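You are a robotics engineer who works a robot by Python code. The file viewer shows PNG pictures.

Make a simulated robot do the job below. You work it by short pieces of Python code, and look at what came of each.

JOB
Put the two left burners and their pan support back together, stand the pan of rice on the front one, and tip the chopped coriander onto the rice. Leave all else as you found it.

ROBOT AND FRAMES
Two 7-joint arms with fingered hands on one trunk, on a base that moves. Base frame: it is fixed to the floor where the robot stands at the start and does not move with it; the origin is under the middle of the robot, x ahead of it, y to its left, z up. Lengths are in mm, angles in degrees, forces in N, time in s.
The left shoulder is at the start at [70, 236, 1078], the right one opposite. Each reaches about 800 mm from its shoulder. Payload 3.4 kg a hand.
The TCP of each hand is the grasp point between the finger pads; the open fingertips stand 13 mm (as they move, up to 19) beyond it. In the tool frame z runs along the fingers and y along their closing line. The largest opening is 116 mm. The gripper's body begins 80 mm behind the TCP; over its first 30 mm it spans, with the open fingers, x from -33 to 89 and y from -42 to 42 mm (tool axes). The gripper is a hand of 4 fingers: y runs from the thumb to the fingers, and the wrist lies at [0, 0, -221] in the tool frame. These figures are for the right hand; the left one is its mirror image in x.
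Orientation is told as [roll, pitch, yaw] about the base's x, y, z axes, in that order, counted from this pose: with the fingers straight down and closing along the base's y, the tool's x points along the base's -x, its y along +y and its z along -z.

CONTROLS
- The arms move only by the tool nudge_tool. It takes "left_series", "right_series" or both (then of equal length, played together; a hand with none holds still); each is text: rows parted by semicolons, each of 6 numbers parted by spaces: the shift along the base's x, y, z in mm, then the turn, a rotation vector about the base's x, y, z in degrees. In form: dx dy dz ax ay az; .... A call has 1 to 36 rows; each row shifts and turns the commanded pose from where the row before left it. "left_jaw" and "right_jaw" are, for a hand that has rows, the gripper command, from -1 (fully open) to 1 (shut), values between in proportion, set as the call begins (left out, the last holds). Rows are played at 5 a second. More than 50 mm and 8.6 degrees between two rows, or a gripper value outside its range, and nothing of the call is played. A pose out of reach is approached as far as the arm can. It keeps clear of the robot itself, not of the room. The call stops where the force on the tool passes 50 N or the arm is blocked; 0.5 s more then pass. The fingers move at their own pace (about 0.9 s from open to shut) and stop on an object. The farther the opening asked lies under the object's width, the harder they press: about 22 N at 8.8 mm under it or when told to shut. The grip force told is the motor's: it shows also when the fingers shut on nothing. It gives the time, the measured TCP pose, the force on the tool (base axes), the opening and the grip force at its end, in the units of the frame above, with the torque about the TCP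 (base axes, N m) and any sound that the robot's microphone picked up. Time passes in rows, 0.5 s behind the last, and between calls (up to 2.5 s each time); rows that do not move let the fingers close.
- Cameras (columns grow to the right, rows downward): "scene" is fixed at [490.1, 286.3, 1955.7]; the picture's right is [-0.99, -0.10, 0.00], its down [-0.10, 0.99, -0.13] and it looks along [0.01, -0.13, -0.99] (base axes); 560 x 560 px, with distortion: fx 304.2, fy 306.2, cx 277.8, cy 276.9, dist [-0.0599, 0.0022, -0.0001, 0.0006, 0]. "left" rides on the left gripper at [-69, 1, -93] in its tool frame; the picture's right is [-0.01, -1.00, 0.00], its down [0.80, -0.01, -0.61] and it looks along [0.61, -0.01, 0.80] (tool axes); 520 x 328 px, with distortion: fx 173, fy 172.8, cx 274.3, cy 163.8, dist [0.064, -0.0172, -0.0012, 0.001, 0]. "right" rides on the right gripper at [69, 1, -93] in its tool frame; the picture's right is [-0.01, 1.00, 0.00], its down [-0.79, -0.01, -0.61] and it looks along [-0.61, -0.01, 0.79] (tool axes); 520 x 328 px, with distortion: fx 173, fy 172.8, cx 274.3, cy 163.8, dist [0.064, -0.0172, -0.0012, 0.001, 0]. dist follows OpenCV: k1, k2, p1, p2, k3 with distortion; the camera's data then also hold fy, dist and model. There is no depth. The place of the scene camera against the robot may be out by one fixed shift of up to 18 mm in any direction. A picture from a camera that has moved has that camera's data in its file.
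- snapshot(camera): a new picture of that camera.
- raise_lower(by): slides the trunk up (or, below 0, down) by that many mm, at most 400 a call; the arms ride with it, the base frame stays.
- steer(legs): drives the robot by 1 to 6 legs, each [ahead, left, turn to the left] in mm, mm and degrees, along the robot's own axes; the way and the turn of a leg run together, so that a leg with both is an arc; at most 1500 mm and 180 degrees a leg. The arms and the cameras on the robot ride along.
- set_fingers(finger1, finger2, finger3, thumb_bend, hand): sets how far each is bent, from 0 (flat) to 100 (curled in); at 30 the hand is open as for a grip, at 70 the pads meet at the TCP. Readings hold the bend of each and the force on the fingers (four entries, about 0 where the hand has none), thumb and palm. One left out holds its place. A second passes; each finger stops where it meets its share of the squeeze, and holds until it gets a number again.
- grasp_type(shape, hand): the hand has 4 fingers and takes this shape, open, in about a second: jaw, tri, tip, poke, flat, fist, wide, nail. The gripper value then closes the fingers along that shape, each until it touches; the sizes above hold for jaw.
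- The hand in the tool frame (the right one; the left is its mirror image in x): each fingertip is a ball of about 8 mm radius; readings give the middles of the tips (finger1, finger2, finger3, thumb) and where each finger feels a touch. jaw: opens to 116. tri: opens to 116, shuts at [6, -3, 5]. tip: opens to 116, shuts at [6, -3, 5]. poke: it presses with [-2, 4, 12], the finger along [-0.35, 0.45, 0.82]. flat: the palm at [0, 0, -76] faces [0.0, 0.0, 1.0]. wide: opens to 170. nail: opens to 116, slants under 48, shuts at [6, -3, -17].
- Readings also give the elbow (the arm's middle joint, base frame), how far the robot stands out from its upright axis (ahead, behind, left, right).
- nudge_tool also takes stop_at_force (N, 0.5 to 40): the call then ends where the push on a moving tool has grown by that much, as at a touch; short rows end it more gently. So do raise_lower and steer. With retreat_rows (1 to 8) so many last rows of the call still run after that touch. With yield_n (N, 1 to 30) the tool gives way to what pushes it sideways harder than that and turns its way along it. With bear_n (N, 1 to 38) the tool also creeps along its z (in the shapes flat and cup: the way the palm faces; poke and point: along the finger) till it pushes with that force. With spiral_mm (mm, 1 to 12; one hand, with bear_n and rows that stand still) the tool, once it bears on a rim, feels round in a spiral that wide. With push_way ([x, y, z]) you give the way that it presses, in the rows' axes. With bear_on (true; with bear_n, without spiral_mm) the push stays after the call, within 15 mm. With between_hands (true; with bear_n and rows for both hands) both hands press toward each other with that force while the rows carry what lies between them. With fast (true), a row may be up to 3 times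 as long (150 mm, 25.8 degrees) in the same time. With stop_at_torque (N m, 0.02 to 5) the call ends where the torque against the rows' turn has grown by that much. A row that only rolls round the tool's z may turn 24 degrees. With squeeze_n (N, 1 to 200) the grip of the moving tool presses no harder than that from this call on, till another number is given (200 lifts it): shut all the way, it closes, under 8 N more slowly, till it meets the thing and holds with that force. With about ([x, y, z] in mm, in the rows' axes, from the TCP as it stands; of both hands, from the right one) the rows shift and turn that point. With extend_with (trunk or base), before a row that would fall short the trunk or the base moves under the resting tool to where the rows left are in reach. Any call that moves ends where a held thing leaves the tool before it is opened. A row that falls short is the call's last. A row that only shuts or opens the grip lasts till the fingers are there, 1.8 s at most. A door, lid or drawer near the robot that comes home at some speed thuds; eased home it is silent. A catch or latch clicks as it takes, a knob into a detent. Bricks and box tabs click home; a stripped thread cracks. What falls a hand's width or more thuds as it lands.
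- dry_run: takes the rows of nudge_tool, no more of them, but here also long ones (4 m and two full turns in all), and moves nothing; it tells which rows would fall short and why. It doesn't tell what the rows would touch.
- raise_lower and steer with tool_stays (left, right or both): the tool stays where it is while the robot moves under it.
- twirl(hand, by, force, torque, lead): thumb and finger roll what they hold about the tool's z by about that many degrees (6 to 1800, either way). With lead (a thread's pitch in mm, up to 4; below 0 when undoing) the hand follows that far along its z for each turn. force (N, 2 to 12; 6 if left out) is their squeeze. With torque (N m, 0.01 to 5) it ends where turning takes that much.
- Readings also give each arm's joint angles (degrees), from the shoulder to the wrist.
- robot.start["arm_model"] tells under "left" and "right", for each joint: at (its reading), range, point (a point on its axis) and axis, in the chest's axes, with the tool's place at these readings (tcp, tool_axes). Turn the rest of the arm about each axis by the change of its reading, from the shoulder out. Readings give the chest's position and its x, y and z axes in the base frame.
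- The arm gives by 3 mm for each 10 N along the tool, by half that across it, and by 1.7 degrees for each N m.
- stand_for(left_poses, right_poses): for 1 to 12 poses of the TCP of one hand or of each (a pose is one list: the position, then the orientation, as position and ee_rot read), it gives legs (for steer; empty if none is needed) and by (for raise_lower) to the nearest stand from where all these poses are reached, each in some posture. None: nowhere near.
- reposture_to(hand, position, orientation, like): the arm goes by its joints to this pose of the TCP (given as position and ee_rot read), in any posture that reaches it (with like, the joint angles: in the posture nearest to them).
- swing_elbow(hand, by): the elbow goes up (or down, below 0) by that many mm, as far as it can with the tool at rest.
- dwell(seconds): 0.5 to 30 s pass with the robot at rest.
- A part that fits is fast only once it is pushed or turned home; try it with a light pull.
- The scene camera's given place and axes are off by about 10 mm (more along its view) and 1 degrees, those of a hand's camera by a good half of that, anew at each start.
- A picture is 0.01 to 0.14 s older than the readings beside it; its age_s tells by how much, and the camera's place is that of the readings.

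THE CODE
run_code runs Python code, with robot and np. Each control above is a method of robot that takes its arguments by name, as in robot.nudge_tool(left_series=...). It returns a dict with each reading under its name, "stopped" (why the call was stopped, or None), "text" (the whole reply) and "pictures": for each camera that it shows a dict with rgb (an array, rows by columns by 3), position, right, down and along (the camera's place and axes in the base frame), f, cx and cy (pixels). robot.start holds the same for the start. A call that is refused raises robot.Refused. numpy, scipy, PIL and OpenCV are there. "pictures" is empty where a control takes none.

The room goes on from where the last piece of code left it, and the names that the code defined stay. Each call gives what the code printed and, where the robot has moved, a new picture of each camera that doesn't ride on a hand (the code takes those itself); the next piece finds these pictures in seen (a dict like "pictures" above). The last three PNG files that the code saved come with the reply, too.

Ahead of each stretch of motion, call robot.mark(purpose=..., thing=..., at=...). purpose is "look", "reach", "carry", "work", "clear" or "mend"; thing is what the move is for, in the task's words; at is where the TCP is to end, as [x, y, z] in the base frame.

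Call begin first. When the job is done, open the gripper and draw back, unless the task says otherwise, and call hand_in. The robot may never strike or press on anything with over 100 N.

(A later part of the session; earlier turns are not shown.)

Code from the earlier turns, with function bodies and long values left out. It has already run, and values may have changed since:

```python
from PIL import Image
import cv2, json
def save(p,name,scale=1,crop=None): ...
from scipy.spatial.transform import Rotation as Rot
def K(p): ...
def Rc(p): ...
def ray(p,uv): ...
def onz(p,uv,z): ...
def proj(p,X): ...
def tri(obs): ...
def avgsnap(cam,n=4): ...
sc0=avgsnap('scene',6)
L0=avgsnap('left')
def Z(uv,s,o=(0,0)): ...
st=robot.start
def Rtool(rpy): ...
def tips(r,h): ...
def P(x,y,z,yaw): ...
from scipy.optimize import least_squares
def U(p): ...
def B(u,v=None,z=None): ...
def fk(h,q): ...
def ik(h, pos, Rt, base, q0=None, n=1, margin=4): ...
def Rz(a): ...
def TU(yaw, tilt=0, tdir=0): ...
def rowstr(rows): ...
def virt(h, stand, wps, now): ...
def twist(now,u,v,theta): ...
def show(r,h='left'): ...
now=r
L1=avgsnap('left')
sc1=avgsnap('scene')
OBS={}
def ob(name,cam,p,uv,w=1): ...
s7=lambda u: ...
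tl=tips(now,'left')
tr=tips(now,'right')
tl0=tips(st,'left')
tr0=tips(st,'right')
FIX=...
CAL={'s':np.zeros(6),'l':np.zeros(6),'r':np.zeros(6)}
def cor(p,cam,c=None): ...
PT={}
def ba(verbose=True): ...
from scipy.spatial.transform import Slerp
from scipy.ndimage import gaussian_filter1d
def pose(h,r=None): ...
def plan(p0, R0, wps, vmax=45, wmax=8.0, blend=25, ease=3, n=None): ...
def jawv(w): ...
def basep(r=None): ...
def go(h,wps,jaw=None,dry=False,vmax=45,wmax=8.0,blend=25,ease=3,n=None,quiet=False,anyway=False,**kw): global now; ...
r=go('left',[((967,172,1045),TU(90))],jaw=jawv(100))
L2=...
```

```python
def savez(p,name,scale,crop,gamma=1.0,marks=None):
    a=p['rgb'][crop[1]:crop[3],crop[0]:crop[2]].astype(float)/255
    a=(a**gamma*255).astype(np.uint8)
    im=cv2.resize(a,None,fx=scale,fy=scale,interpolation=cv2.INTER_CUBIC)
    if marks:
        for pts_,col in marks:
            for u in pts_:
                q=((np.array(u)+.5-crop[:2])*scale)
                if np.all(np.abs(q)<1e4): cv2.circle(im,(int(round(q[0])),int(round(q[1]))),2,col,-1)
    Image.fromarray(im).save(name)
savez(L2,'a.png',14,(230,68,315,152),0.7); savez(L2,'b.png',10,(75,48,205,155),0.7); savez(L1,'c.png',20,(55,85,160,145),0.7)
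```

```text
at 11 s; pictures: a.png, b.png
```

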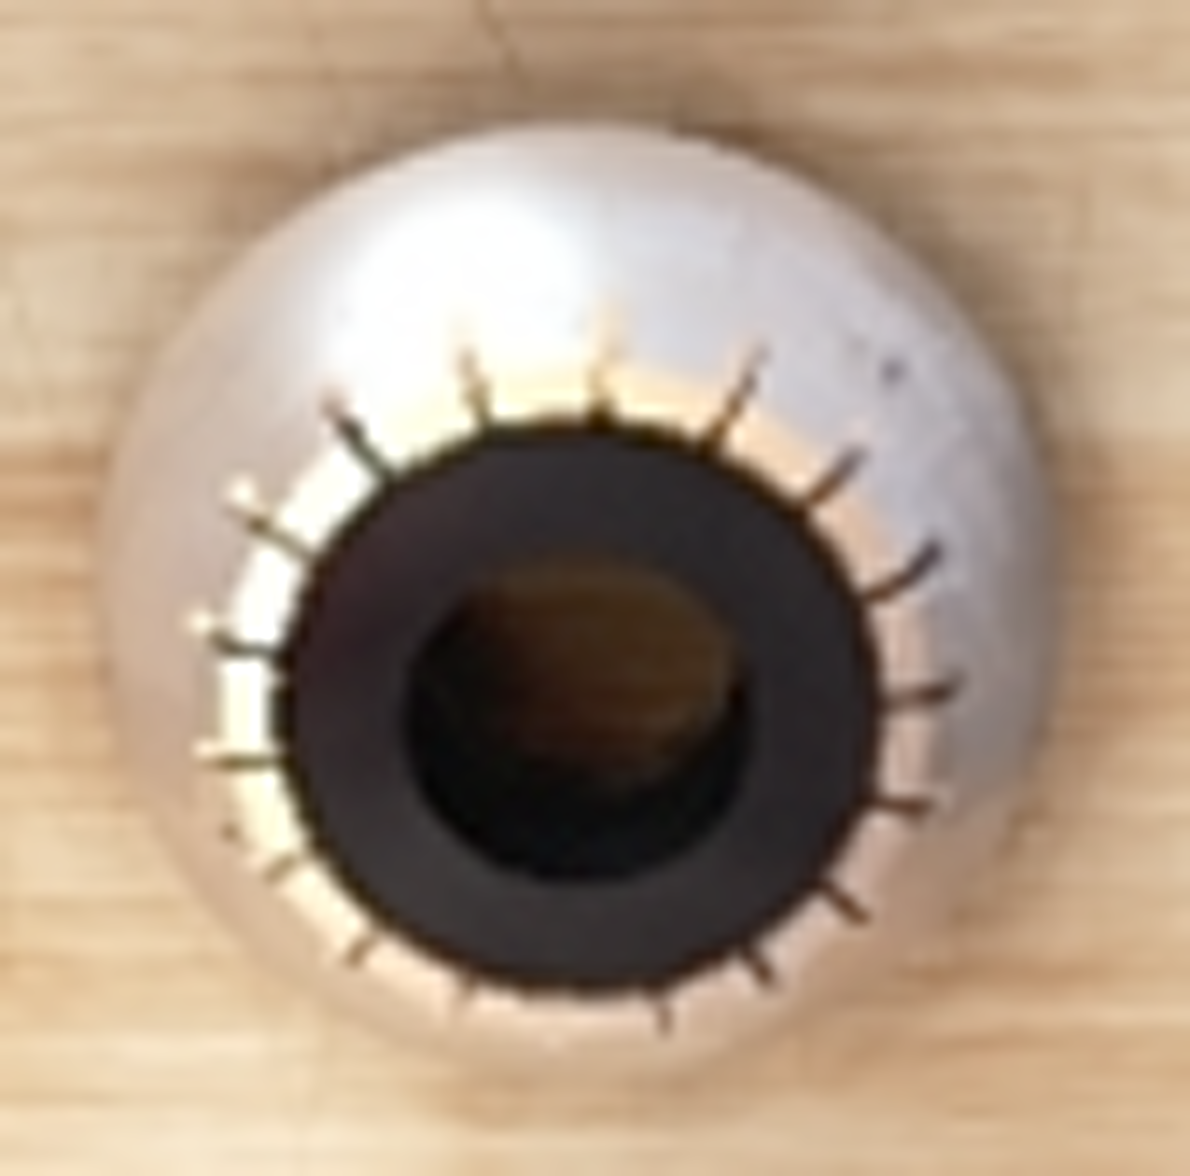

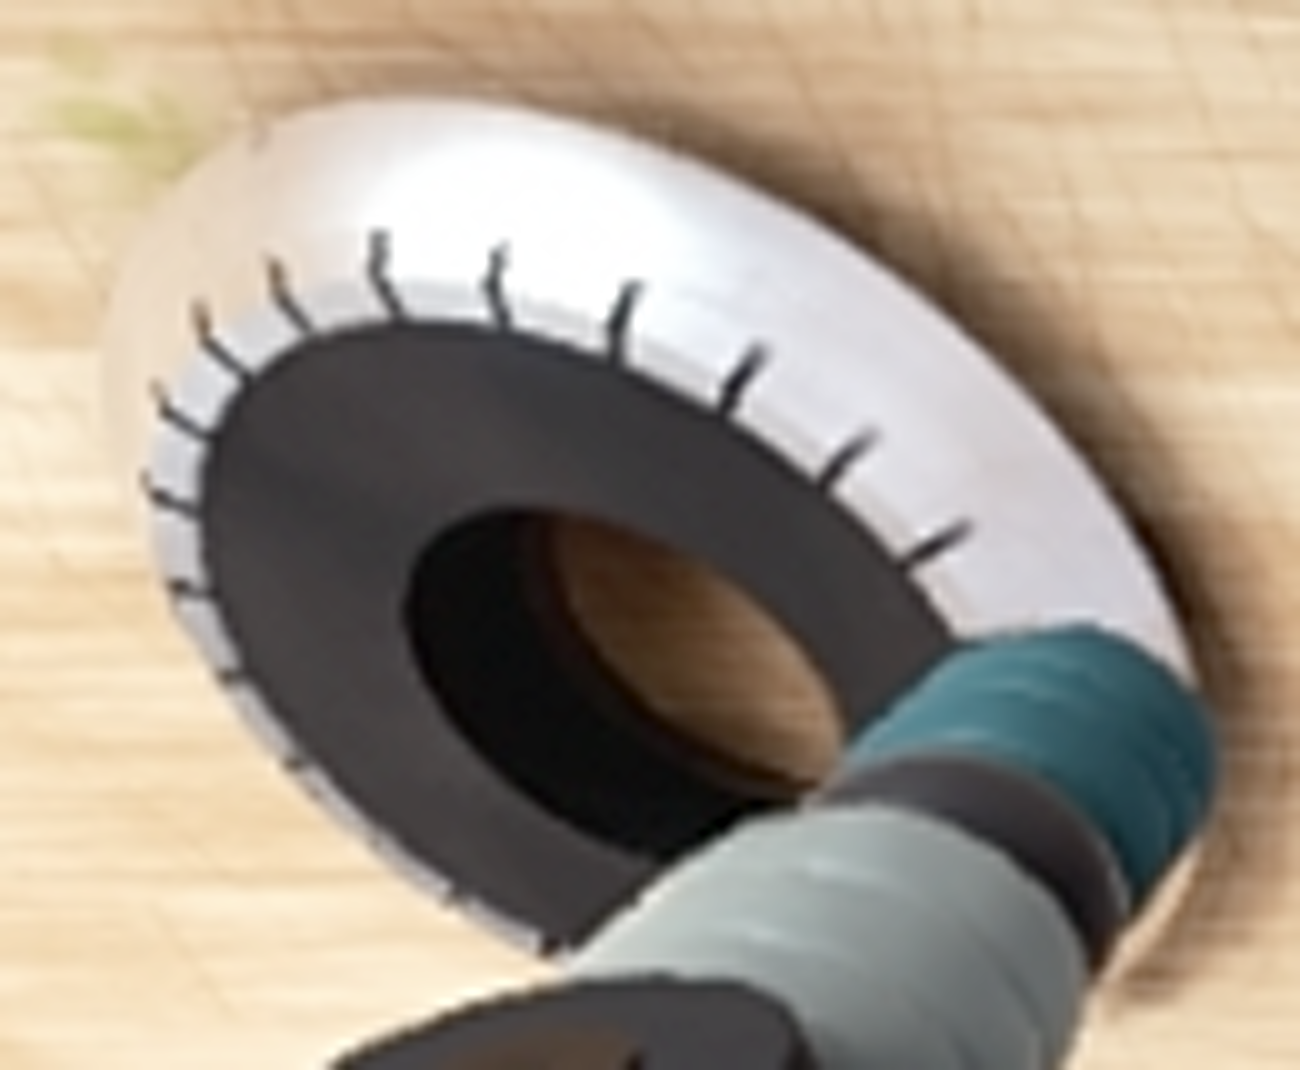

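```python
def fitc(p,cam,uvs,z):
    q=cor(p,cam);X=np.array([U(onz(q,u,z)) for u in uvs])[:,:2]
    A=np.c_[2*X,np.ones(len(X))];s=np.linalg.lstsq(A,(X**2).sum(1),rcond=None)[0];r=np.sqrt(s[2]+s[0]**2+s[1]**2)
    return np.array([s[0],s[1],r,np.std(np.linalg.norm(X-s[:2],axis=1))])
za=lambda l:[Z(u,14,(230,68)) for u in l]; zb=lambda l:[Z(u,10,(75,48)) for u in l]
sr=za([(278,720),(580,418),(880,720),(580,998),(370,495),(800,505),(790,925),(365,925)]);sk=za([(580,122),(100,580),(1060,580),(250,240),(900,235),(1010,830)])
br=zb([(203,500),(260,370),(420,320),(620,360),(820,490),(950,635),(240,675),(400,840),(545,935)]);bh=zb([(405,610),(520,507),(700,570),(830,720),(500,770),(660,860)]);bb=zb([(555,540),(600,660),(700,745),(810,785)]);bk=zb([(100,380),(200,175),(420,95),(700,165),(950,335),(1130,555),(1190,680),(1110,970)])
c=fitc(L2,'l',sr,973);ob('smallcrown','l',L2,proj(cor(L2,'l'),B(c[0],c[1],973))[0],1.5)
c=fitc(L2,'l',br,973);ob('bigcrown','l',L2,proj(cor(L2,'l'),B(c[0],c[1],973))[0],1.5);ob('bigcrown','s',sc0,s7((465,309)),2)
ob('bRR','l',L2,Z((944,499),3),1)
ba()
for z in (976,973,970): print(z,'ring',fitc(L2,'l',sr,z),fitc(L2,'l',br,z),'hole',fitc(L2,'l',bh,z))
for z in (966,963,960,957,954,951): print(z,'skirt',fitc(L2,'l',sk,z),fitc(L2,'l',bk,z),'holebottom',fitc(L2,'l',bb,z))
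savez(L2,'a.png',14,(235,155,325,215),0.6)
savez(sc0,'b.png',24,(150,433,188,471),1.3);savez(sc0,'c.png',24,(218,422,262,466),1.3)
```

```text
bigcap [674.1 169.1 954.3] [[-0.2, 0.0], [0.4, 0.4], [0.3, -0.3]]
smallcap [982.1 292.9 951.9] [[-0.2, -0.1], [0.3, 0.2]]
smallcrown [970.1 170.5 972.5] [[-0.1, -0.1], [0.1, 0.1], [-0.0, -0.0]]
bRR [1027.8   94.1  951.2] [[0.3, 0.4], [-0.6, -0.5], [-0.6, -0.3]]
bFR [591.8  87.4 949.4] [[-0.5, 0.1], [0.3, -0.3], [-0.0, 0.4]]
bRL [1028.4  392.7  949. ] [[-0.1, -0.0], [0.1, 0.1]]
hRR [911.3 259.7 960.4] [[0.2, 0.1], [-0.3, -0.2]]
hFR [528.3 251.1 956. ] [[-0.2, 0.0], [0.4, 0.1]]
hFL [524.7 400.2 960.9] [[-0.1, 0.0], [-0.3, 0.9], [0.3, -0.1]]
hole [554.  325.4 958.6] [[-0.1, -0.0], [0.6, 0.6], [-0.0, -0.3]]
rrcap [989.7  19.7 910.4] [[0.4, 0.2], [-0.3, -0.3]]
rfcap [741.6  17.7 909.5] [[-0.2, -0.0], [0.3, 0.1]]
cc [ 558.1 -158.4  904.7] [[-0.6, -1.0], [0.0, 0.0], [-0.3, 0.1]]
bigcrown [839.2 172.1 972.7] [[0.0, 0.1], [0.1, 0.2]]
{'s': [-2.61, -4.13, -17.75, -0.28, -0.32, -0.13], 'l': [4.49, 3.41, -0.03, -0.54, -0.25, 0.18], 'r': [-0.0, 0.0, 0.0, -0.0, -0.0, -0.0]} rms 0.43159162613822644
[[0.3, -0.2], [0.2, 0.5], [-0.3, -0.1], [-0.0, 0.1], [0.3, -0.4], [-0.0, -0.6], [0.2, -0.1], [0.1, -0.1], [0.2, 0.1]]
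976 ring [970.2 172.   21.6   0.3] [841.9 173.6  33.2   0.4] hole [842.1 173.7  17.8   0.2]
973 ring [970.1 170.7  22.    0.3] [839.5 172.3  33.8   0.4] hole [839.7 172.4  18.1   0.2]
970 ring [970.1 169.4  22.4   0.3] [837.  171.   34.5   0.4] hole [837.3 171.1  18.4   0.2]
966 skirt [970.4 173.5  35.4   0.3] [843.1 174.5  46.9   0.4] holebottom [850.1 177.3  17.1   0.1]
963 skirt [970.3 172.3  36.    0.3] [840.8 173.3  47.7   0.4] holebottom [847.9 176.1  17.4   0.1]
960 skirt [970.3 171.1  36.6   0.3] [838.6 172.1  48.6   0.4] holebottom [845.8 175.   17.7   0.1]
957 skirt [970.2 169.9  37.2   0.3] [836.3 170.9  49.4   0.5] holebottom [843.7 173.8  18.    0.1]
954 skirt [970.2 168.7  37.8   0.3] [834.  169.7  50.2   0.5] holebottom [841.5 172.7  18.3   0.1]
951 skirt [970.1 167.5  38.4   0.3] [831.8 168.5  51.    0.5] holebottom [839.4 171.6  18.6   0.1]
at 11 s; pictures: a.png, b.png, c.png
```

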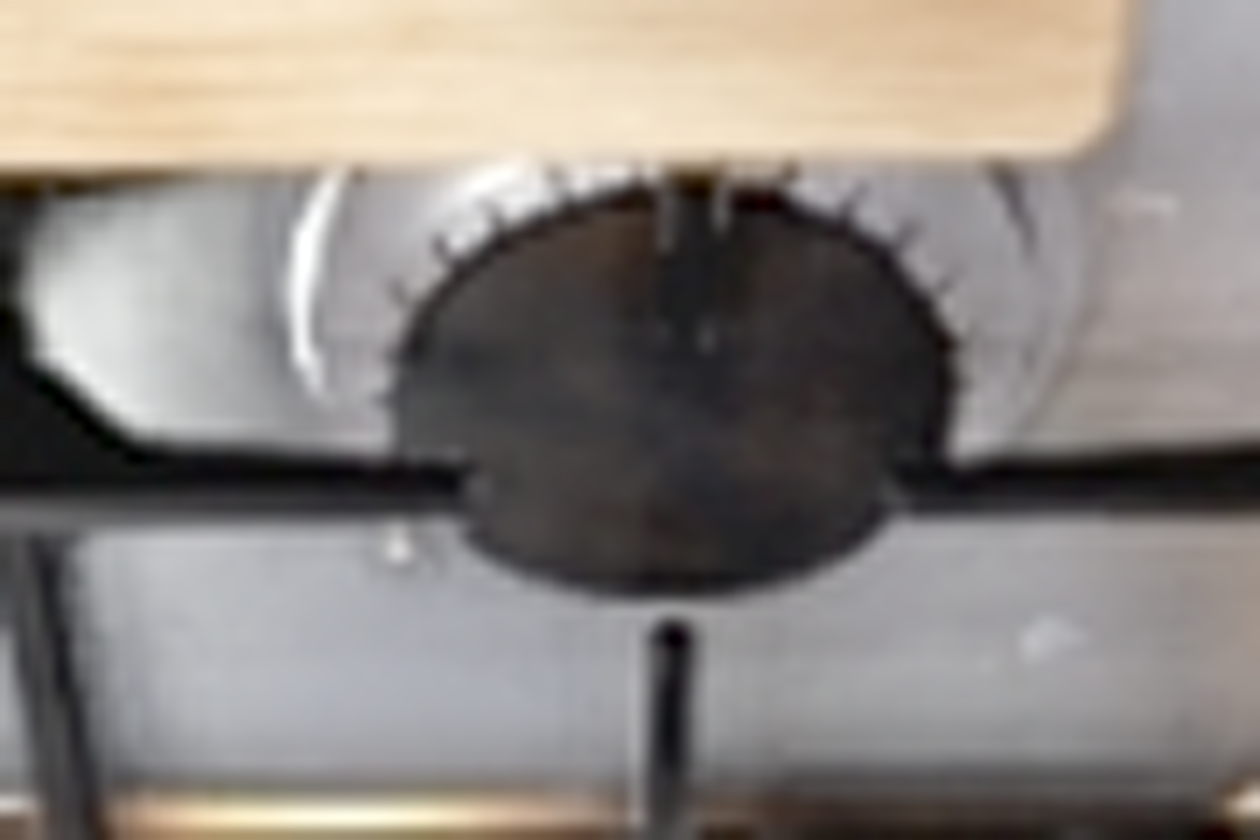

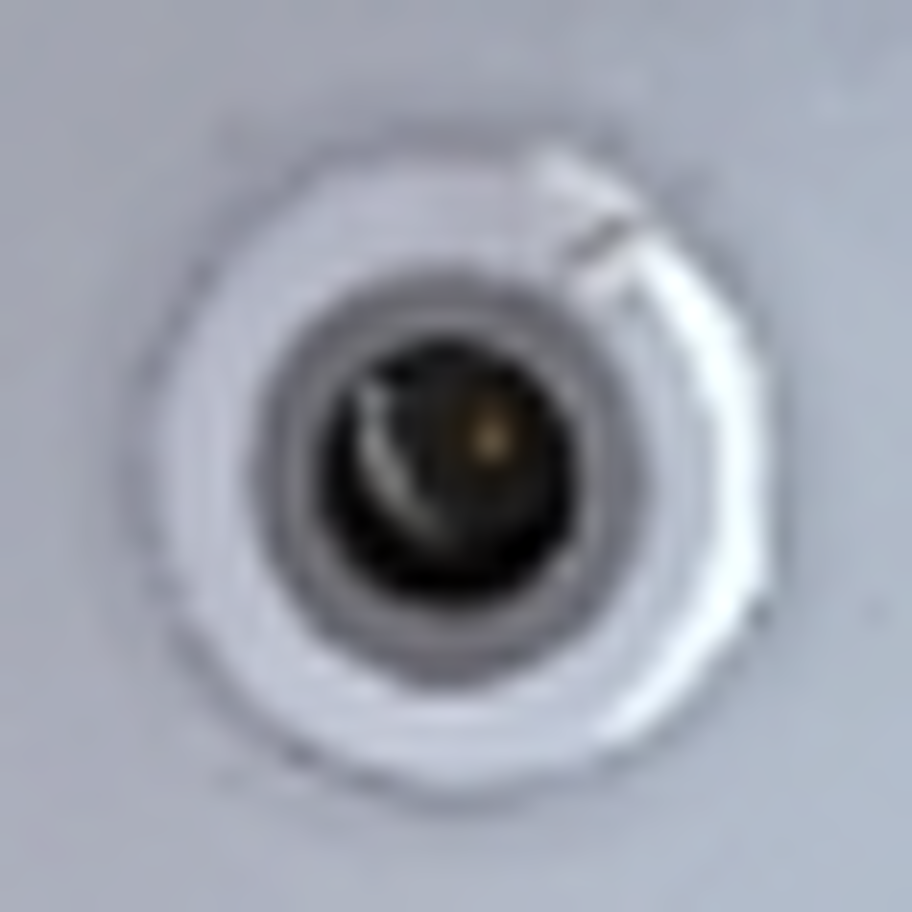

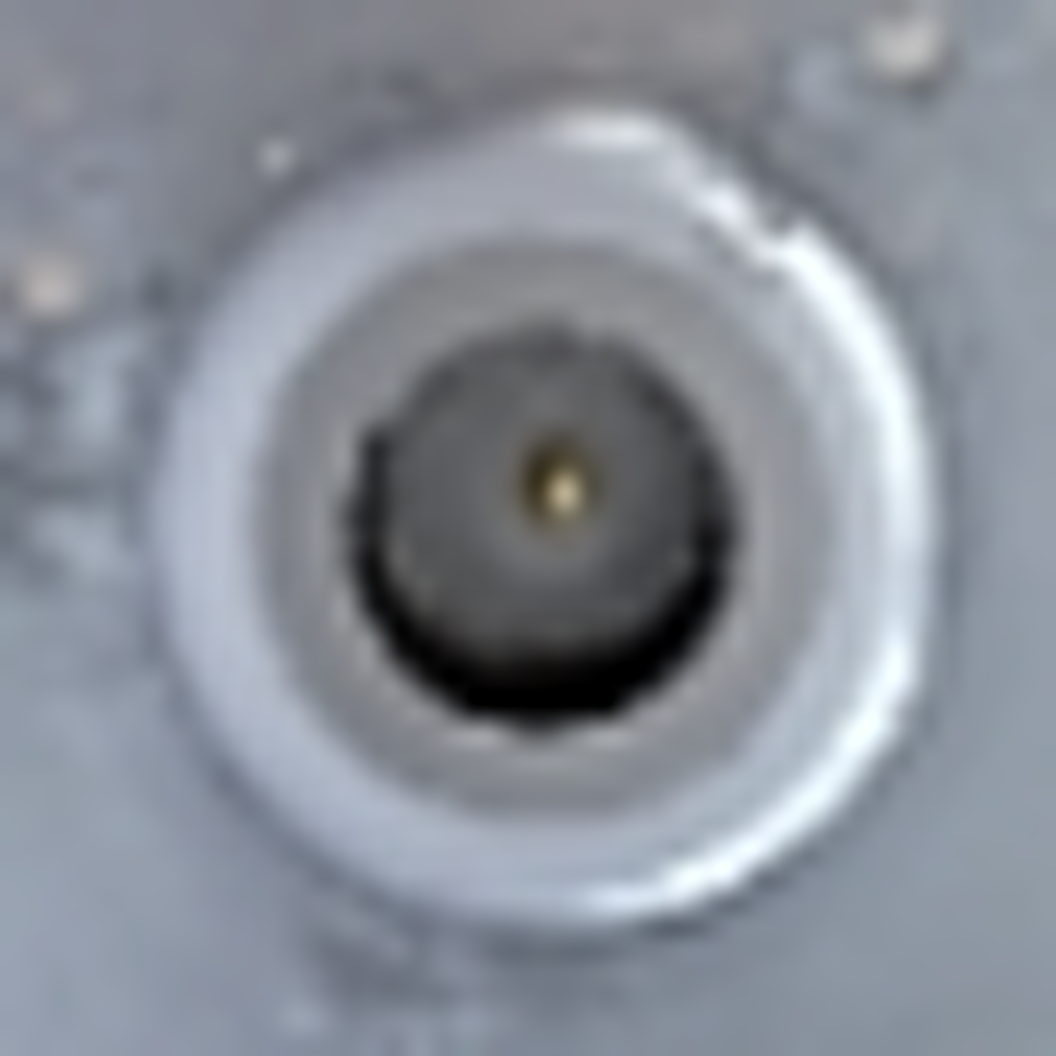

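```python
print(now['left_fingertips'])
r=go('left',[((970,170.6,980),TU(90))],jaw=jawv(88),vmax=20,ease=2)
print(now['left_fingertips'],[U(t) for t in tips(now,'left')])
L3=avgsnap('left');savez(L3,'a.png',4,(130,40,420,260),0.8)
```

```text
[[-18.5, 56.7, 5.0], [19.2, 57.0, 5.1], [18.6, -57.9, 4.7], [-19.1, -57.7, 3.6]]
stopped: None | t 12.9 | base [207.3 371.2] -68.9 chest z 1234.1
left U [968.7 171.2 980.7] rot [0.0, -0.3, 103.6] F [-0.   0.3  0.1] M [0.02, 0.01, 0.0] open 89.0 grip 0.1 ff [0.1, 0.1, 0.0, 0.0, 0.0, 0.1] q [103.1, 66.0, -124.0, 41.9, -70.0, 79.7, 41.3] elbow [ 722.8  349.8 1248.1]
[[-19.3, 52.6, 5.9], [18.8, 51.8, 5.0], [18.8, -52.0, 4.5], [-18.2, -52.3, 4.9]] [array([916.1, 190.4, 974.9]), array([917. , 152.3, 975.6]), array([1020.8,  152.5,  976.1]), array([1021. ,  189.5,  975.9])]
at 13 s; pictures: scene, a.png
```

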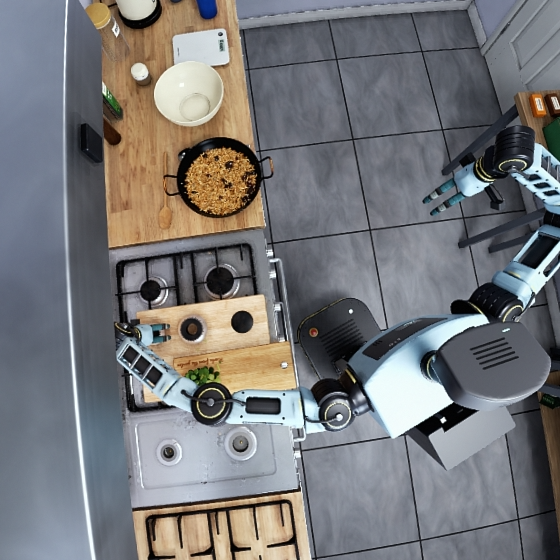

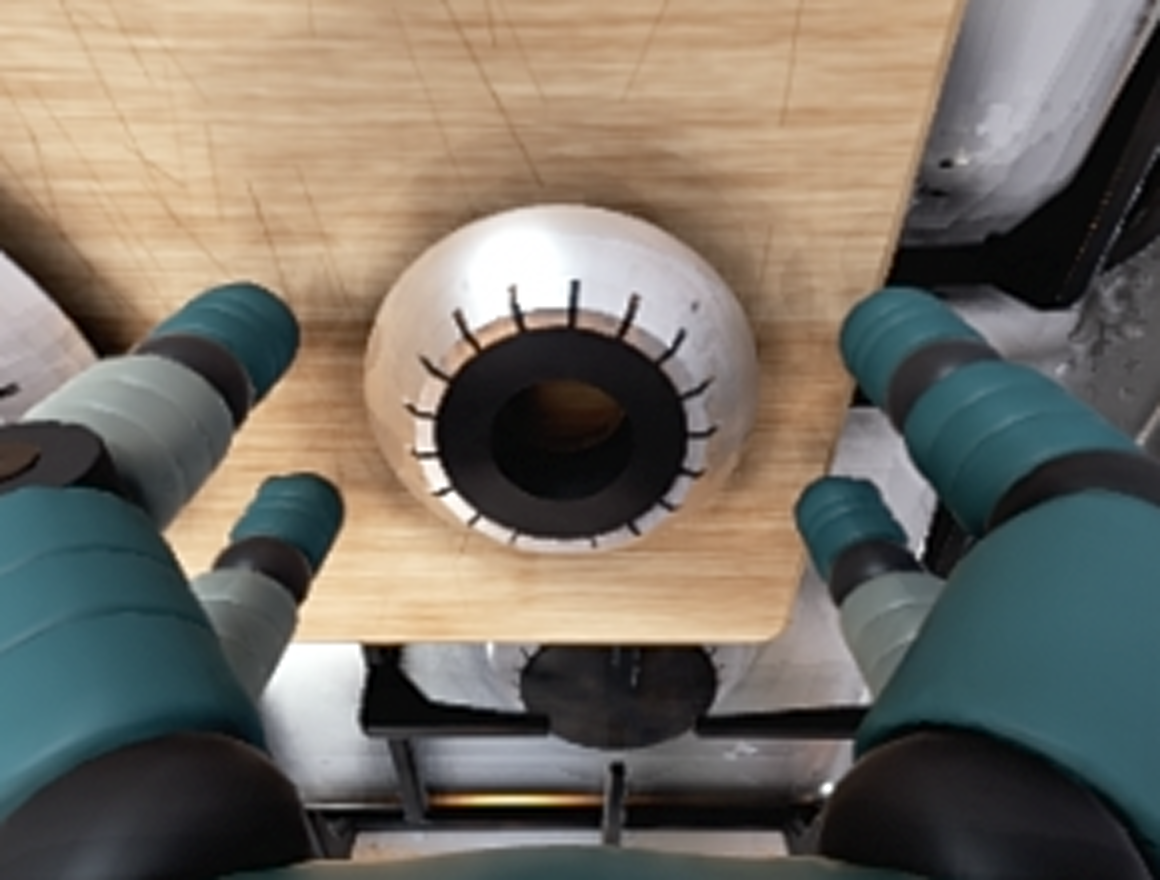

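```python
zc=lambda l:[Z(u,4,(130,40)) for u in l]
sr3=zc([(437,432),(565,325),(688,432),(562,540),(475,352),(652,355),(652,507),(475,507)])
c=fitc(L3,'l',sr3,972.5);print(c);ob('smallcrown','l',L3,proj(cor(L3,'l'),B(c[0],c[1],972.5))[0],1.5)
ob('bRR','l',L3,Z((787,641),4,(130,40)),1)
ba(False);print(PT['smallcrown'],PT['bigcrown'],PT['bRR'],PT['smallcap'],PT['bigcap'])
p=PT['smallcrown']
def line(h,d,n,**kw):
    global now
    now=getattr(robot,'nudge_tool')(**{h+'_series':rowstr([np.r_[B(d)/n,0,0,0]]*n)},**kw); show(now,h); return now
cur=pose('left')[0]
rows=[np.r_[B(np.r_[(p-cur)[:2]/3,-3.6]),0,0,0]]*3+[np.r_[0,0,-1.2,0,0,0]]*9
now=robot.nudge_tool(left_series=rowstr(rows),stop_at_force=3);show(now);print(now['left_fingertips'])
```

```text
[970.3 171.8  22.3   0.2]
{'s': [-2.55, -3.81, -17.62, -0.25, -0.33, -0.12], 'l': [4.88, 3.74, 0.7, -0.38, -0.26, 0.25], 'r': [-0.0, 0.0, 0.0, 0.0, 0.0, 0.0]} rms 0.4503061118956927
[970.7 170.1 970.3] [839.4 171.9 971.8] [1029.1   93.6  949.3] [983.3 292.9 949.3] [674.3 169.  952.6]
stopped: stopped in row 7 (left hand): the force on the tool changed by as much as was asked; the commanded pose now lies on the row's line, as far along as the tool got | t 14.7 | base [207.3 371.2] -68.9 chest z 1234.1
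left U [971.3 169.8 969.3] rot [0.0, -0.3, 103.6] F [-0.9 -0.6  2.1] M [-0.02, -0.01, 0.04] open 89.0 grip 0.0 ff [0.2, 0.2, 0.3, 0.0, 0.1, 0.0] q [100.1, 64.6, -123.3, 39.2, -68.3, 78.6, 40.0] elbow [ 721.8  342.  1240.8]
  > left_touch: [-, -, [19.0, -51.3, 11.7], -]
[[-19.3, 52.6, 5.9], [18.8, 51.8, 5.0], [18.8, -52.0, 4.5], [-18.2, -52.3, 4.9]]
at 15 s; pictures: scene
```

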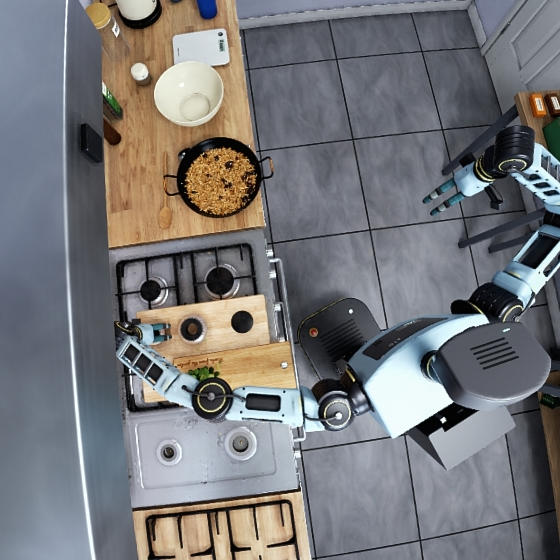

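```python
print('tips in L3 predicted',(proj(cor(L3,'l'),np.array([B(t) for t in [[916.1,190.4,975.7],[917,152.3,975.7],[1020.8,152.5,975.7],[1021,189.5,975.7]]]))+.5-[130,40])*4)
for t,u in zip([[916.5,190.2,975.7],[916.5,152.2,975.7],[1020.9,152.3,975.7],[1020.9,190.2,975.7]],[(252,331),(304,513),(835,515),(888,335)]):
    FIX.append(('l',L3,B(t),Z(u,4,(130,40)),1.0))
ZFIX={'bRR':956.5,'bFR':956.5,'bRL':956.5}
def ba(verbose=True):
    names=[k for k in OBS if len(OBS[k])>1]
    X0=[tri([(cor(p,c),uv) for c,p,uv,w in OBS[k]])[0] for k in names]
    x0=np.r_[CAL['s'],CAL['l'],CAL['r'],np.ravel(X0)]
    def f(x):
        C={'s':x[:6],'l':x[6:12],'r':x[12:18]}; res=[x[:6]/[12,12,16,.8,.8,.8],x[6:12]/[5,5,8,.6,.6,.6],x[12:18]/[5,5,8,.6,.6,.6]]; cache={}
        def g(p,c):
            if id(p) not in cache: cache[id(p)]=cor(p,c,C[c])
            return cache[id(p)]
        for i,k in enumerate(names):
            for c,p,uv,w in OBS[k]: res.append(w*(proj(g(p,c),x[18+3*i:21+3*i])[0]-uv))
            if k in ZFIX: res.append([(x[20+3*i]-ZFIX[k])/1.0])
        for c,p,X,uv,w in FIX: res.append(w*(proj(g(p,c),X)[0]-uv))
        return np.concatenate(res)
    r=least_squares(f,x0,loss='soft_l1',f_scale=1.5); x=r.x
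    CAL.update(s=x[:6],l=x[6:12],r=x[12:18])
    for i,k in enumerate(names):
        PT[k]=U(x[18+3*i:21+3*i])
        if verbose: print(k,PT[k],[np.round(proj(cor(p,c),B(PT[k]))[0]-uv,1).tolist() for c,p,uv,w in OBS[k]])
    print({k:np.round(v,2).tolist() for k,v in CAL.items()},'rms',np.sqrt(np.mean(r.fun**2)))
    if verbose: print([np.round(proj(cor(p,c),X)[0]-uv,1).tolist() for c,p,X,uv,w in FIX])
ba()
L4=avgsnap('left');savez(L4,'a.png',4,(130,40,420,260),0.8)
```

```text
tips in L3 predicted [[204.9 350.2]
 [277.1 538.2]
 [829.6 539.9]
 [885.6 359.4]]
bigcap [673.7 169.1 963. ] [[-0.3, 0.1], [0.3, 0.7], [0.7, -0.3]]
smallcap [980.  292.  958.3] [[-0.2, -0.1], [0.2, 0.2]]
smallcrown [967.6 170.4 978.7] [[0.1, -0.1], [0.6, 0.3], [-0.0, -0.6], [0.2, 0.5]]
bRR [1026.4   93.7  957. ] [[0.1, 0.2], [-0.8, -1.0], [-0.2, -0.9], [-0.8, -0.4]]
bFR [591.9  88.5 956.6] [[-0.5, 0.4], [0.3, -0.1], [0.3, 0.2]]
bRL [1025.3  390.9  956.4] [[0.0, -0.1], [-0.1, 0.3]]
hRR [909.5 259.  967.3] [[0.2, 0.1], [-0.3, -0.1]]
hFR [528.7 250.4 964.4] [[-0.1, 0.0], [0.3, 0.1]]
hFL [525.1 398.4 968.7] [[-0.0, 0.0], [-0.4, 0.7], [0.3, -0.1]]
hole [554.4 324.1 966.8] [[-0.1, -0.0], [0.5, 0.5], [0.0, -0.2]]
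rrcap [987.7  20.2 917.4] [[0.3, 0.2], [-0.2, -0.2]]
rfcap [741.2  18.3 916.3] [[-0.3, -0.0], [0.4, 0.1]]
cc [ 558.2 -157.7  911.4] [[-0.6, -1.2], [0.1, 0.1], [-0.3, -0.0]]
bigcrown [837.5 172.1 980.1] [[0.0, 0.1], [0.1, 0.2]]
{'s': [-1.87, -3.56, -18.15, -0.25, -0.38, -0.11], 'l': [0.89, 7.85, -5.74, -0.58, 0.08, 0.31], 'r': [0.0, 0.0, 0.0, -0.0, -0.0, 0.0]} rms 0.47690227730910656
[[0.3, -0.2], [0.2, 0.5], [-0.3, -0.1], [-0.0, 0.1], [0.3, -0.5], [0.1, -0.6], [0.2, -0.2], [0.1, -0.0], [0.3, 0.2], [-0.9, 0.1], [0.2, 0.1], [-0.3, -0.1], [0.2, -0.0]]
at 15 s; pictures: a.png
```

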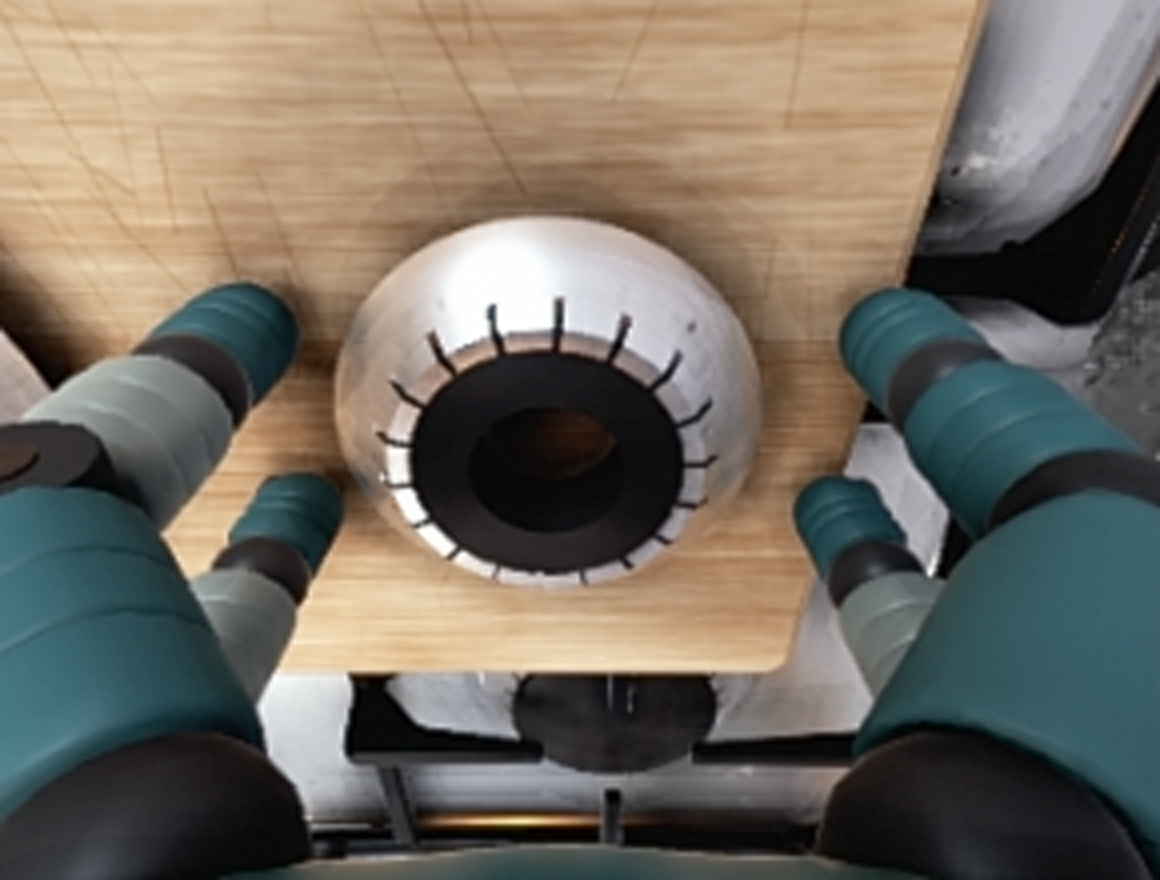

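```python
rows=[np.r_[B(-1.9,.25,.6),0,0,0]]*2+[np.zeros(6)]*4
now=robot.nudge_tool(left_series=rowstr(rows),left_jaw=1,squeeze_n=12);show(now);print(now['left_fingertips'])
L5=avgsnap('left');savez(L5,'a.png',4,(130,40,420,260),0.8)
q=cor(sc0,'s')
for z in (895,900,905): print(z,'rb',U(onz(q,Z((450,477),24,(150,433)),z)),'fb',U(onz(q,Z((543,530),24,(218,422)),z)))
```

```text
stopped: None | t 16.5 | base [207.3 371.2] -68.9 chest z 1234.1
left U [966.5 169.9 969.2] rot [-0.1, -0.2, 103.6] F [ 0.7 -0.4  0.7] M [-0.07, -0.08, 0.0] open 56.8 grip 11.7 ff [8.4, 8.3, 8.5, 0.0, 8.4, 0.0] q [101.6, 66.1, -123.6, 42.5, -69.6, 78.3, 41.8] elbow [ 723.6  352.6 1246.2]
  > left_mean force: [-0.06, 0.05, 1.14]
  > left_touch: [[-17.7, 32.7, 1.5], [16.6, 33.0, 2.6], [17.3, -33.0, 2.2], [-15.5, -32.2, 2.6]]
  > right_mean force: [-0.12, -0.01, 0.08]
[[-18.7, 38.0, 3.8], [19.6, 37.3, 3.8], [19.4, -37.4, 4.2], [-19.2, -35.9, 4.0]]
895 rb [986.9 580.9 895. ] fb [736.2 578.9 895. ]
900 rb [984.9 579.  900. ] fb [735.3 577.  900. ]
905 rb [982.8 577.1 905. ] fb [734.4 575.1 905. ]
at 17 s; pictures: scene, a.png
```

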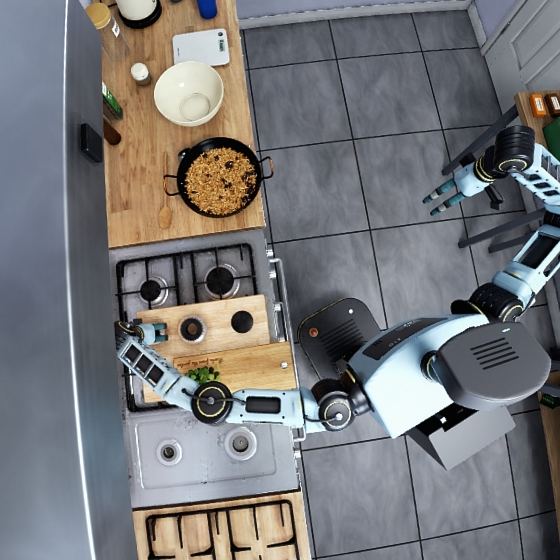

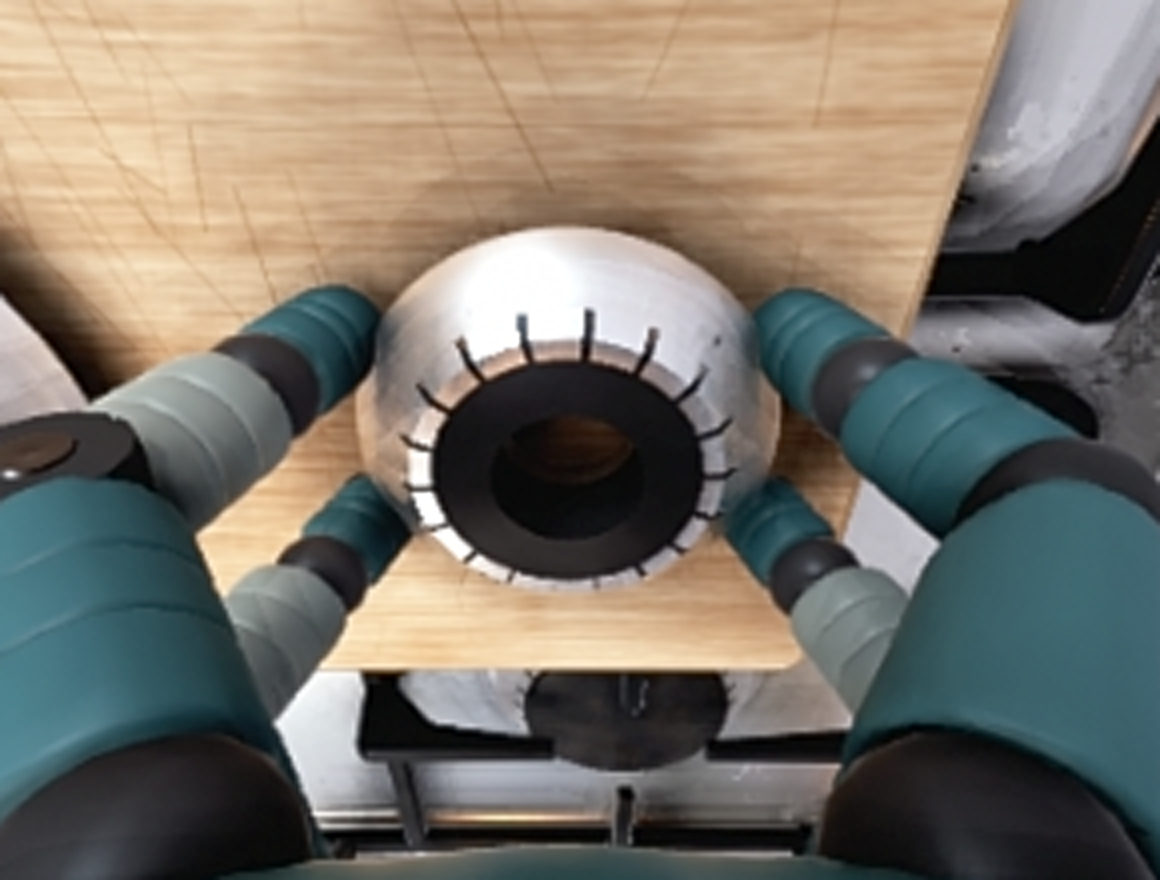

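```python
robot.mark(purpose='carry',thing='small burner crown',at=B(985,579,912).tolist())
go('left',[((967,172,1035),None),((964,440,1035),TU(70)),((964,532,975),TU(65)),((985,579,940),None),((985,579,905),None)],dry=True)
r=go('left',[((966.5,172,1035),None),((964,430,1035),TU(70)),((964,532,975),TU(65))],vmax=35)
if r: L6=avgsnap('left');savez(L6,'a.png',3,(0,0,520,328),0.9);savez(L6,'b.png',9,(205,0,345,110),1.0)
```

```text
16 rows every row is in reach
stopped: None | t 20.2 | base [207.3 371.2] -68.9 chest z 1230.8
left U [964.3 532.3 973.6] rot [0.2, 0.2, 78.9] F [ 0.2  0.3 -0.5] M [-0.04, -0.01, 0.0] open 56.2 grip 11.9 ff [10.4, 10.8, 10.0, 0.1, 10.7, 0.0] q [119.9, 117.3, -101.3, 58.0, -109.5, 96.0, -14.8] elbow [ 661.5  556.7 1176.5]
  > left_touch: [[-15.9, 32.9, 0.5], [16.3, 32.4, 0.7], [17.4, -32.4, -0.4], [-17.4, -32.2, 0.0]]
at 20 s; pictures: scene, a.png, b.png
```

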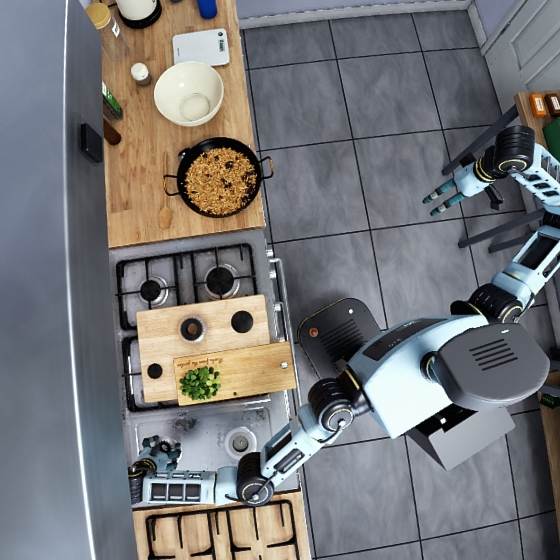

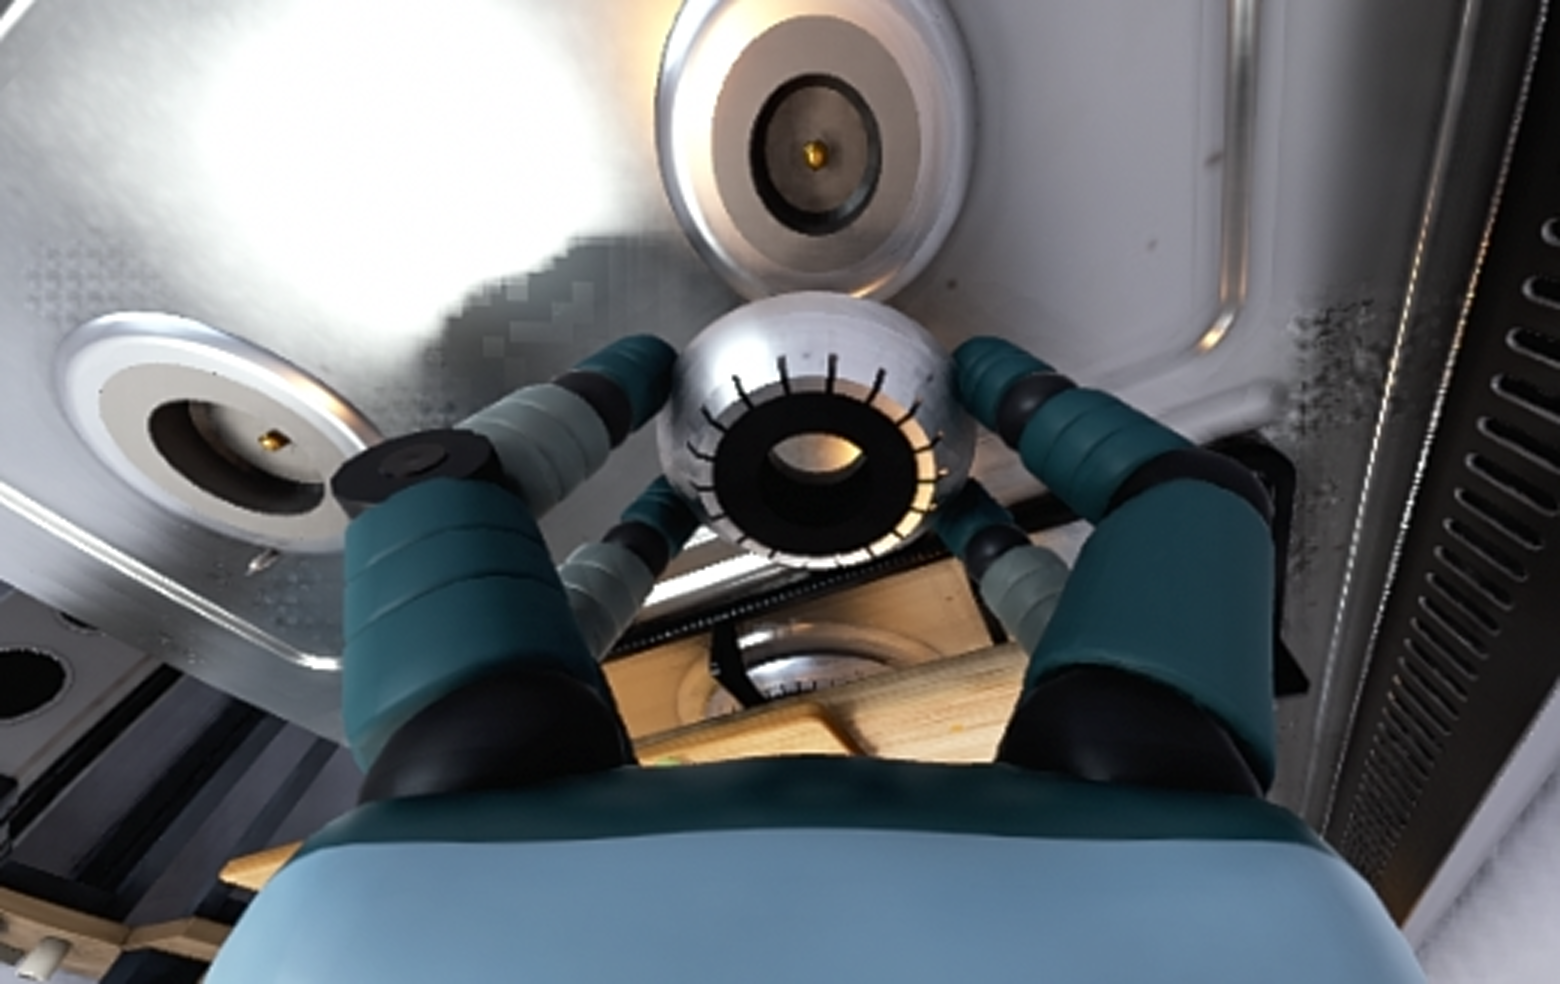

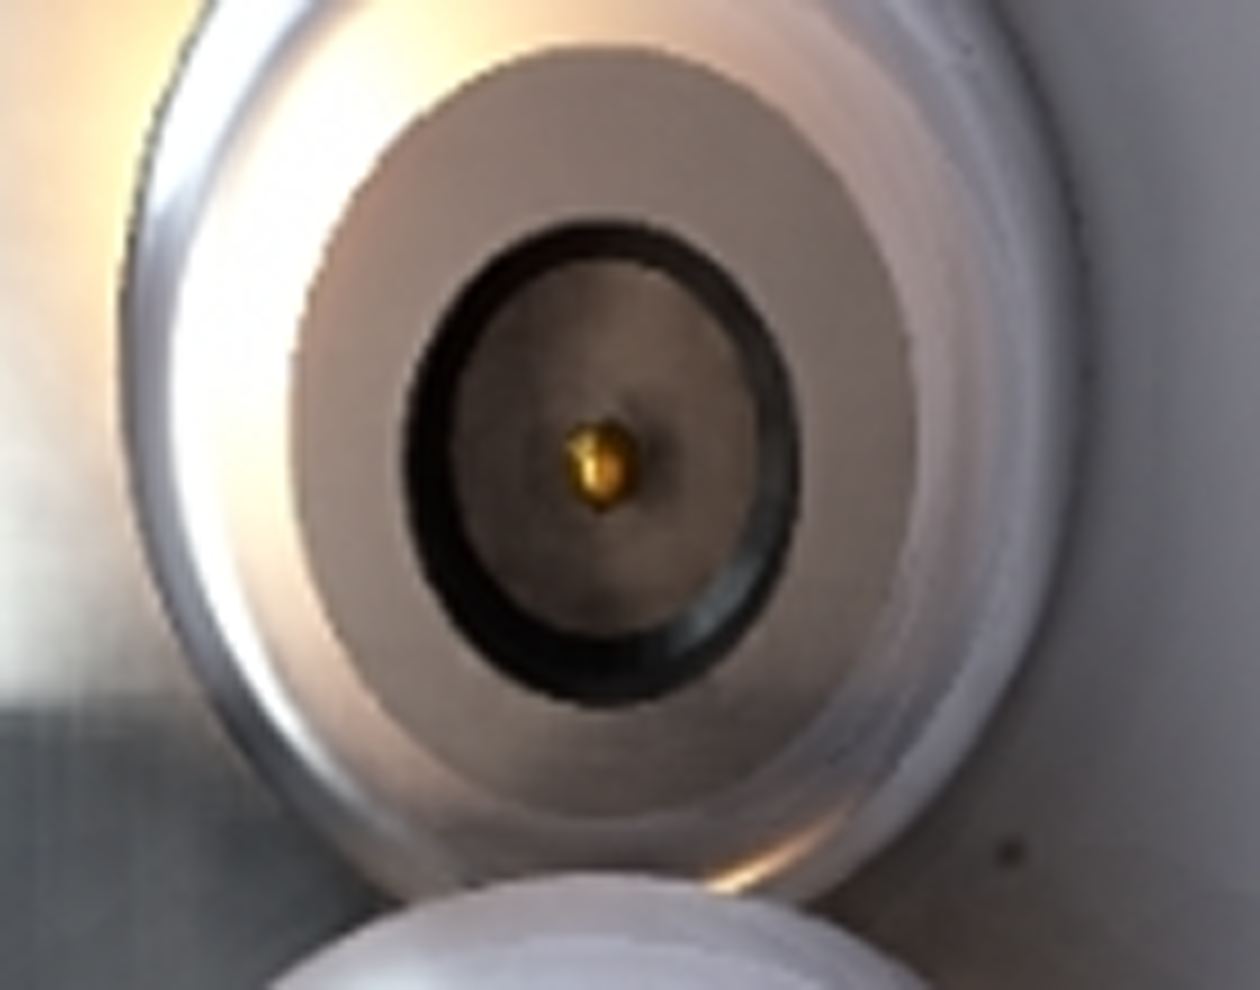

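```python
z9=lambda l:[Z(u,9,(205,0)) for u in l]
rh=z9([(402,470),(605,218),(801,470),(600,709),(457,295),(748,295),(742,640),(460,640)])
rf=z9([(290,420),(605,42),(920,420),(600,820),(375,160),(835,160),(822,710),(385,710)])
fh=[Z(u,3) for u in [(149,424),(186,399),(250,418),(306,465),(323,495),(291,514),(222,499),(170,462)]]
def addc(name,p,cam,uvs,z,w=1.5):
    c=fitc(p,cam,uvs,z); ob(name,cam,p,proj(cor(p,cam),B(c[0],c[1],z))[0],w); return c
print(addc('rb',L6,'l',rh,900),fitc(L6,'l',rf,900),addc('fb',L6,'l',fh,900,1))
ob('rb','s',sc0,Z((450,477),24,(150,433)),2);ob('fb','s',sc0,Z((543,530),24,(218,422)),2)
ba(False);print(PT['rb'],PT['fb'],fitc(L6,'l',rh,PT['rb'][2]),fitc(L6,'l',fh,PT['fb'][2]))
savez(L6,'a.png',10,(210,88,335,200),0.8)
ring=[Z(u,3) for u in [(713,475),(815,391),(917,475),(815,553),(742,416),(888,416),(887,530),(744,530)]]
zt=pose('left')[0][2]
for dz in (10,13,16): print(dz,fitc(L6,'l',ring,zt+dz),pose('left')[0])
```

```text
[982.  576.   18.9   0.1] [982.4 576.   29.6   0.2] [731.1 575.4  26.6   0.9]
{'s': [-1.86, -3.41, -18.07, -0.23, -0.38, -0.11], 'l': [0.89, 7.86, -5.74, -0.58, 0.08, 0.31], 'r': [0.0, -0.0, 0.0, 0.0, -0.0, -0.0]} rms 0.4619188260947327
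[982.4 576.5 906. ] [734.9 575.7 902.6] [982.4 576.5  18.2   0.1] [734.9 575.7  26.2   0.9]
10 [961.5 529.7  22.5   0.1] [964.3 532.3 973.6]
13 [962.5 531.7  21.7   0.1] [964.3 532.3 973.6]
16 [963.4 533.7  21.    0.1] [964.3 532.3 973.6]
at 20 s; pictures: a.png
```

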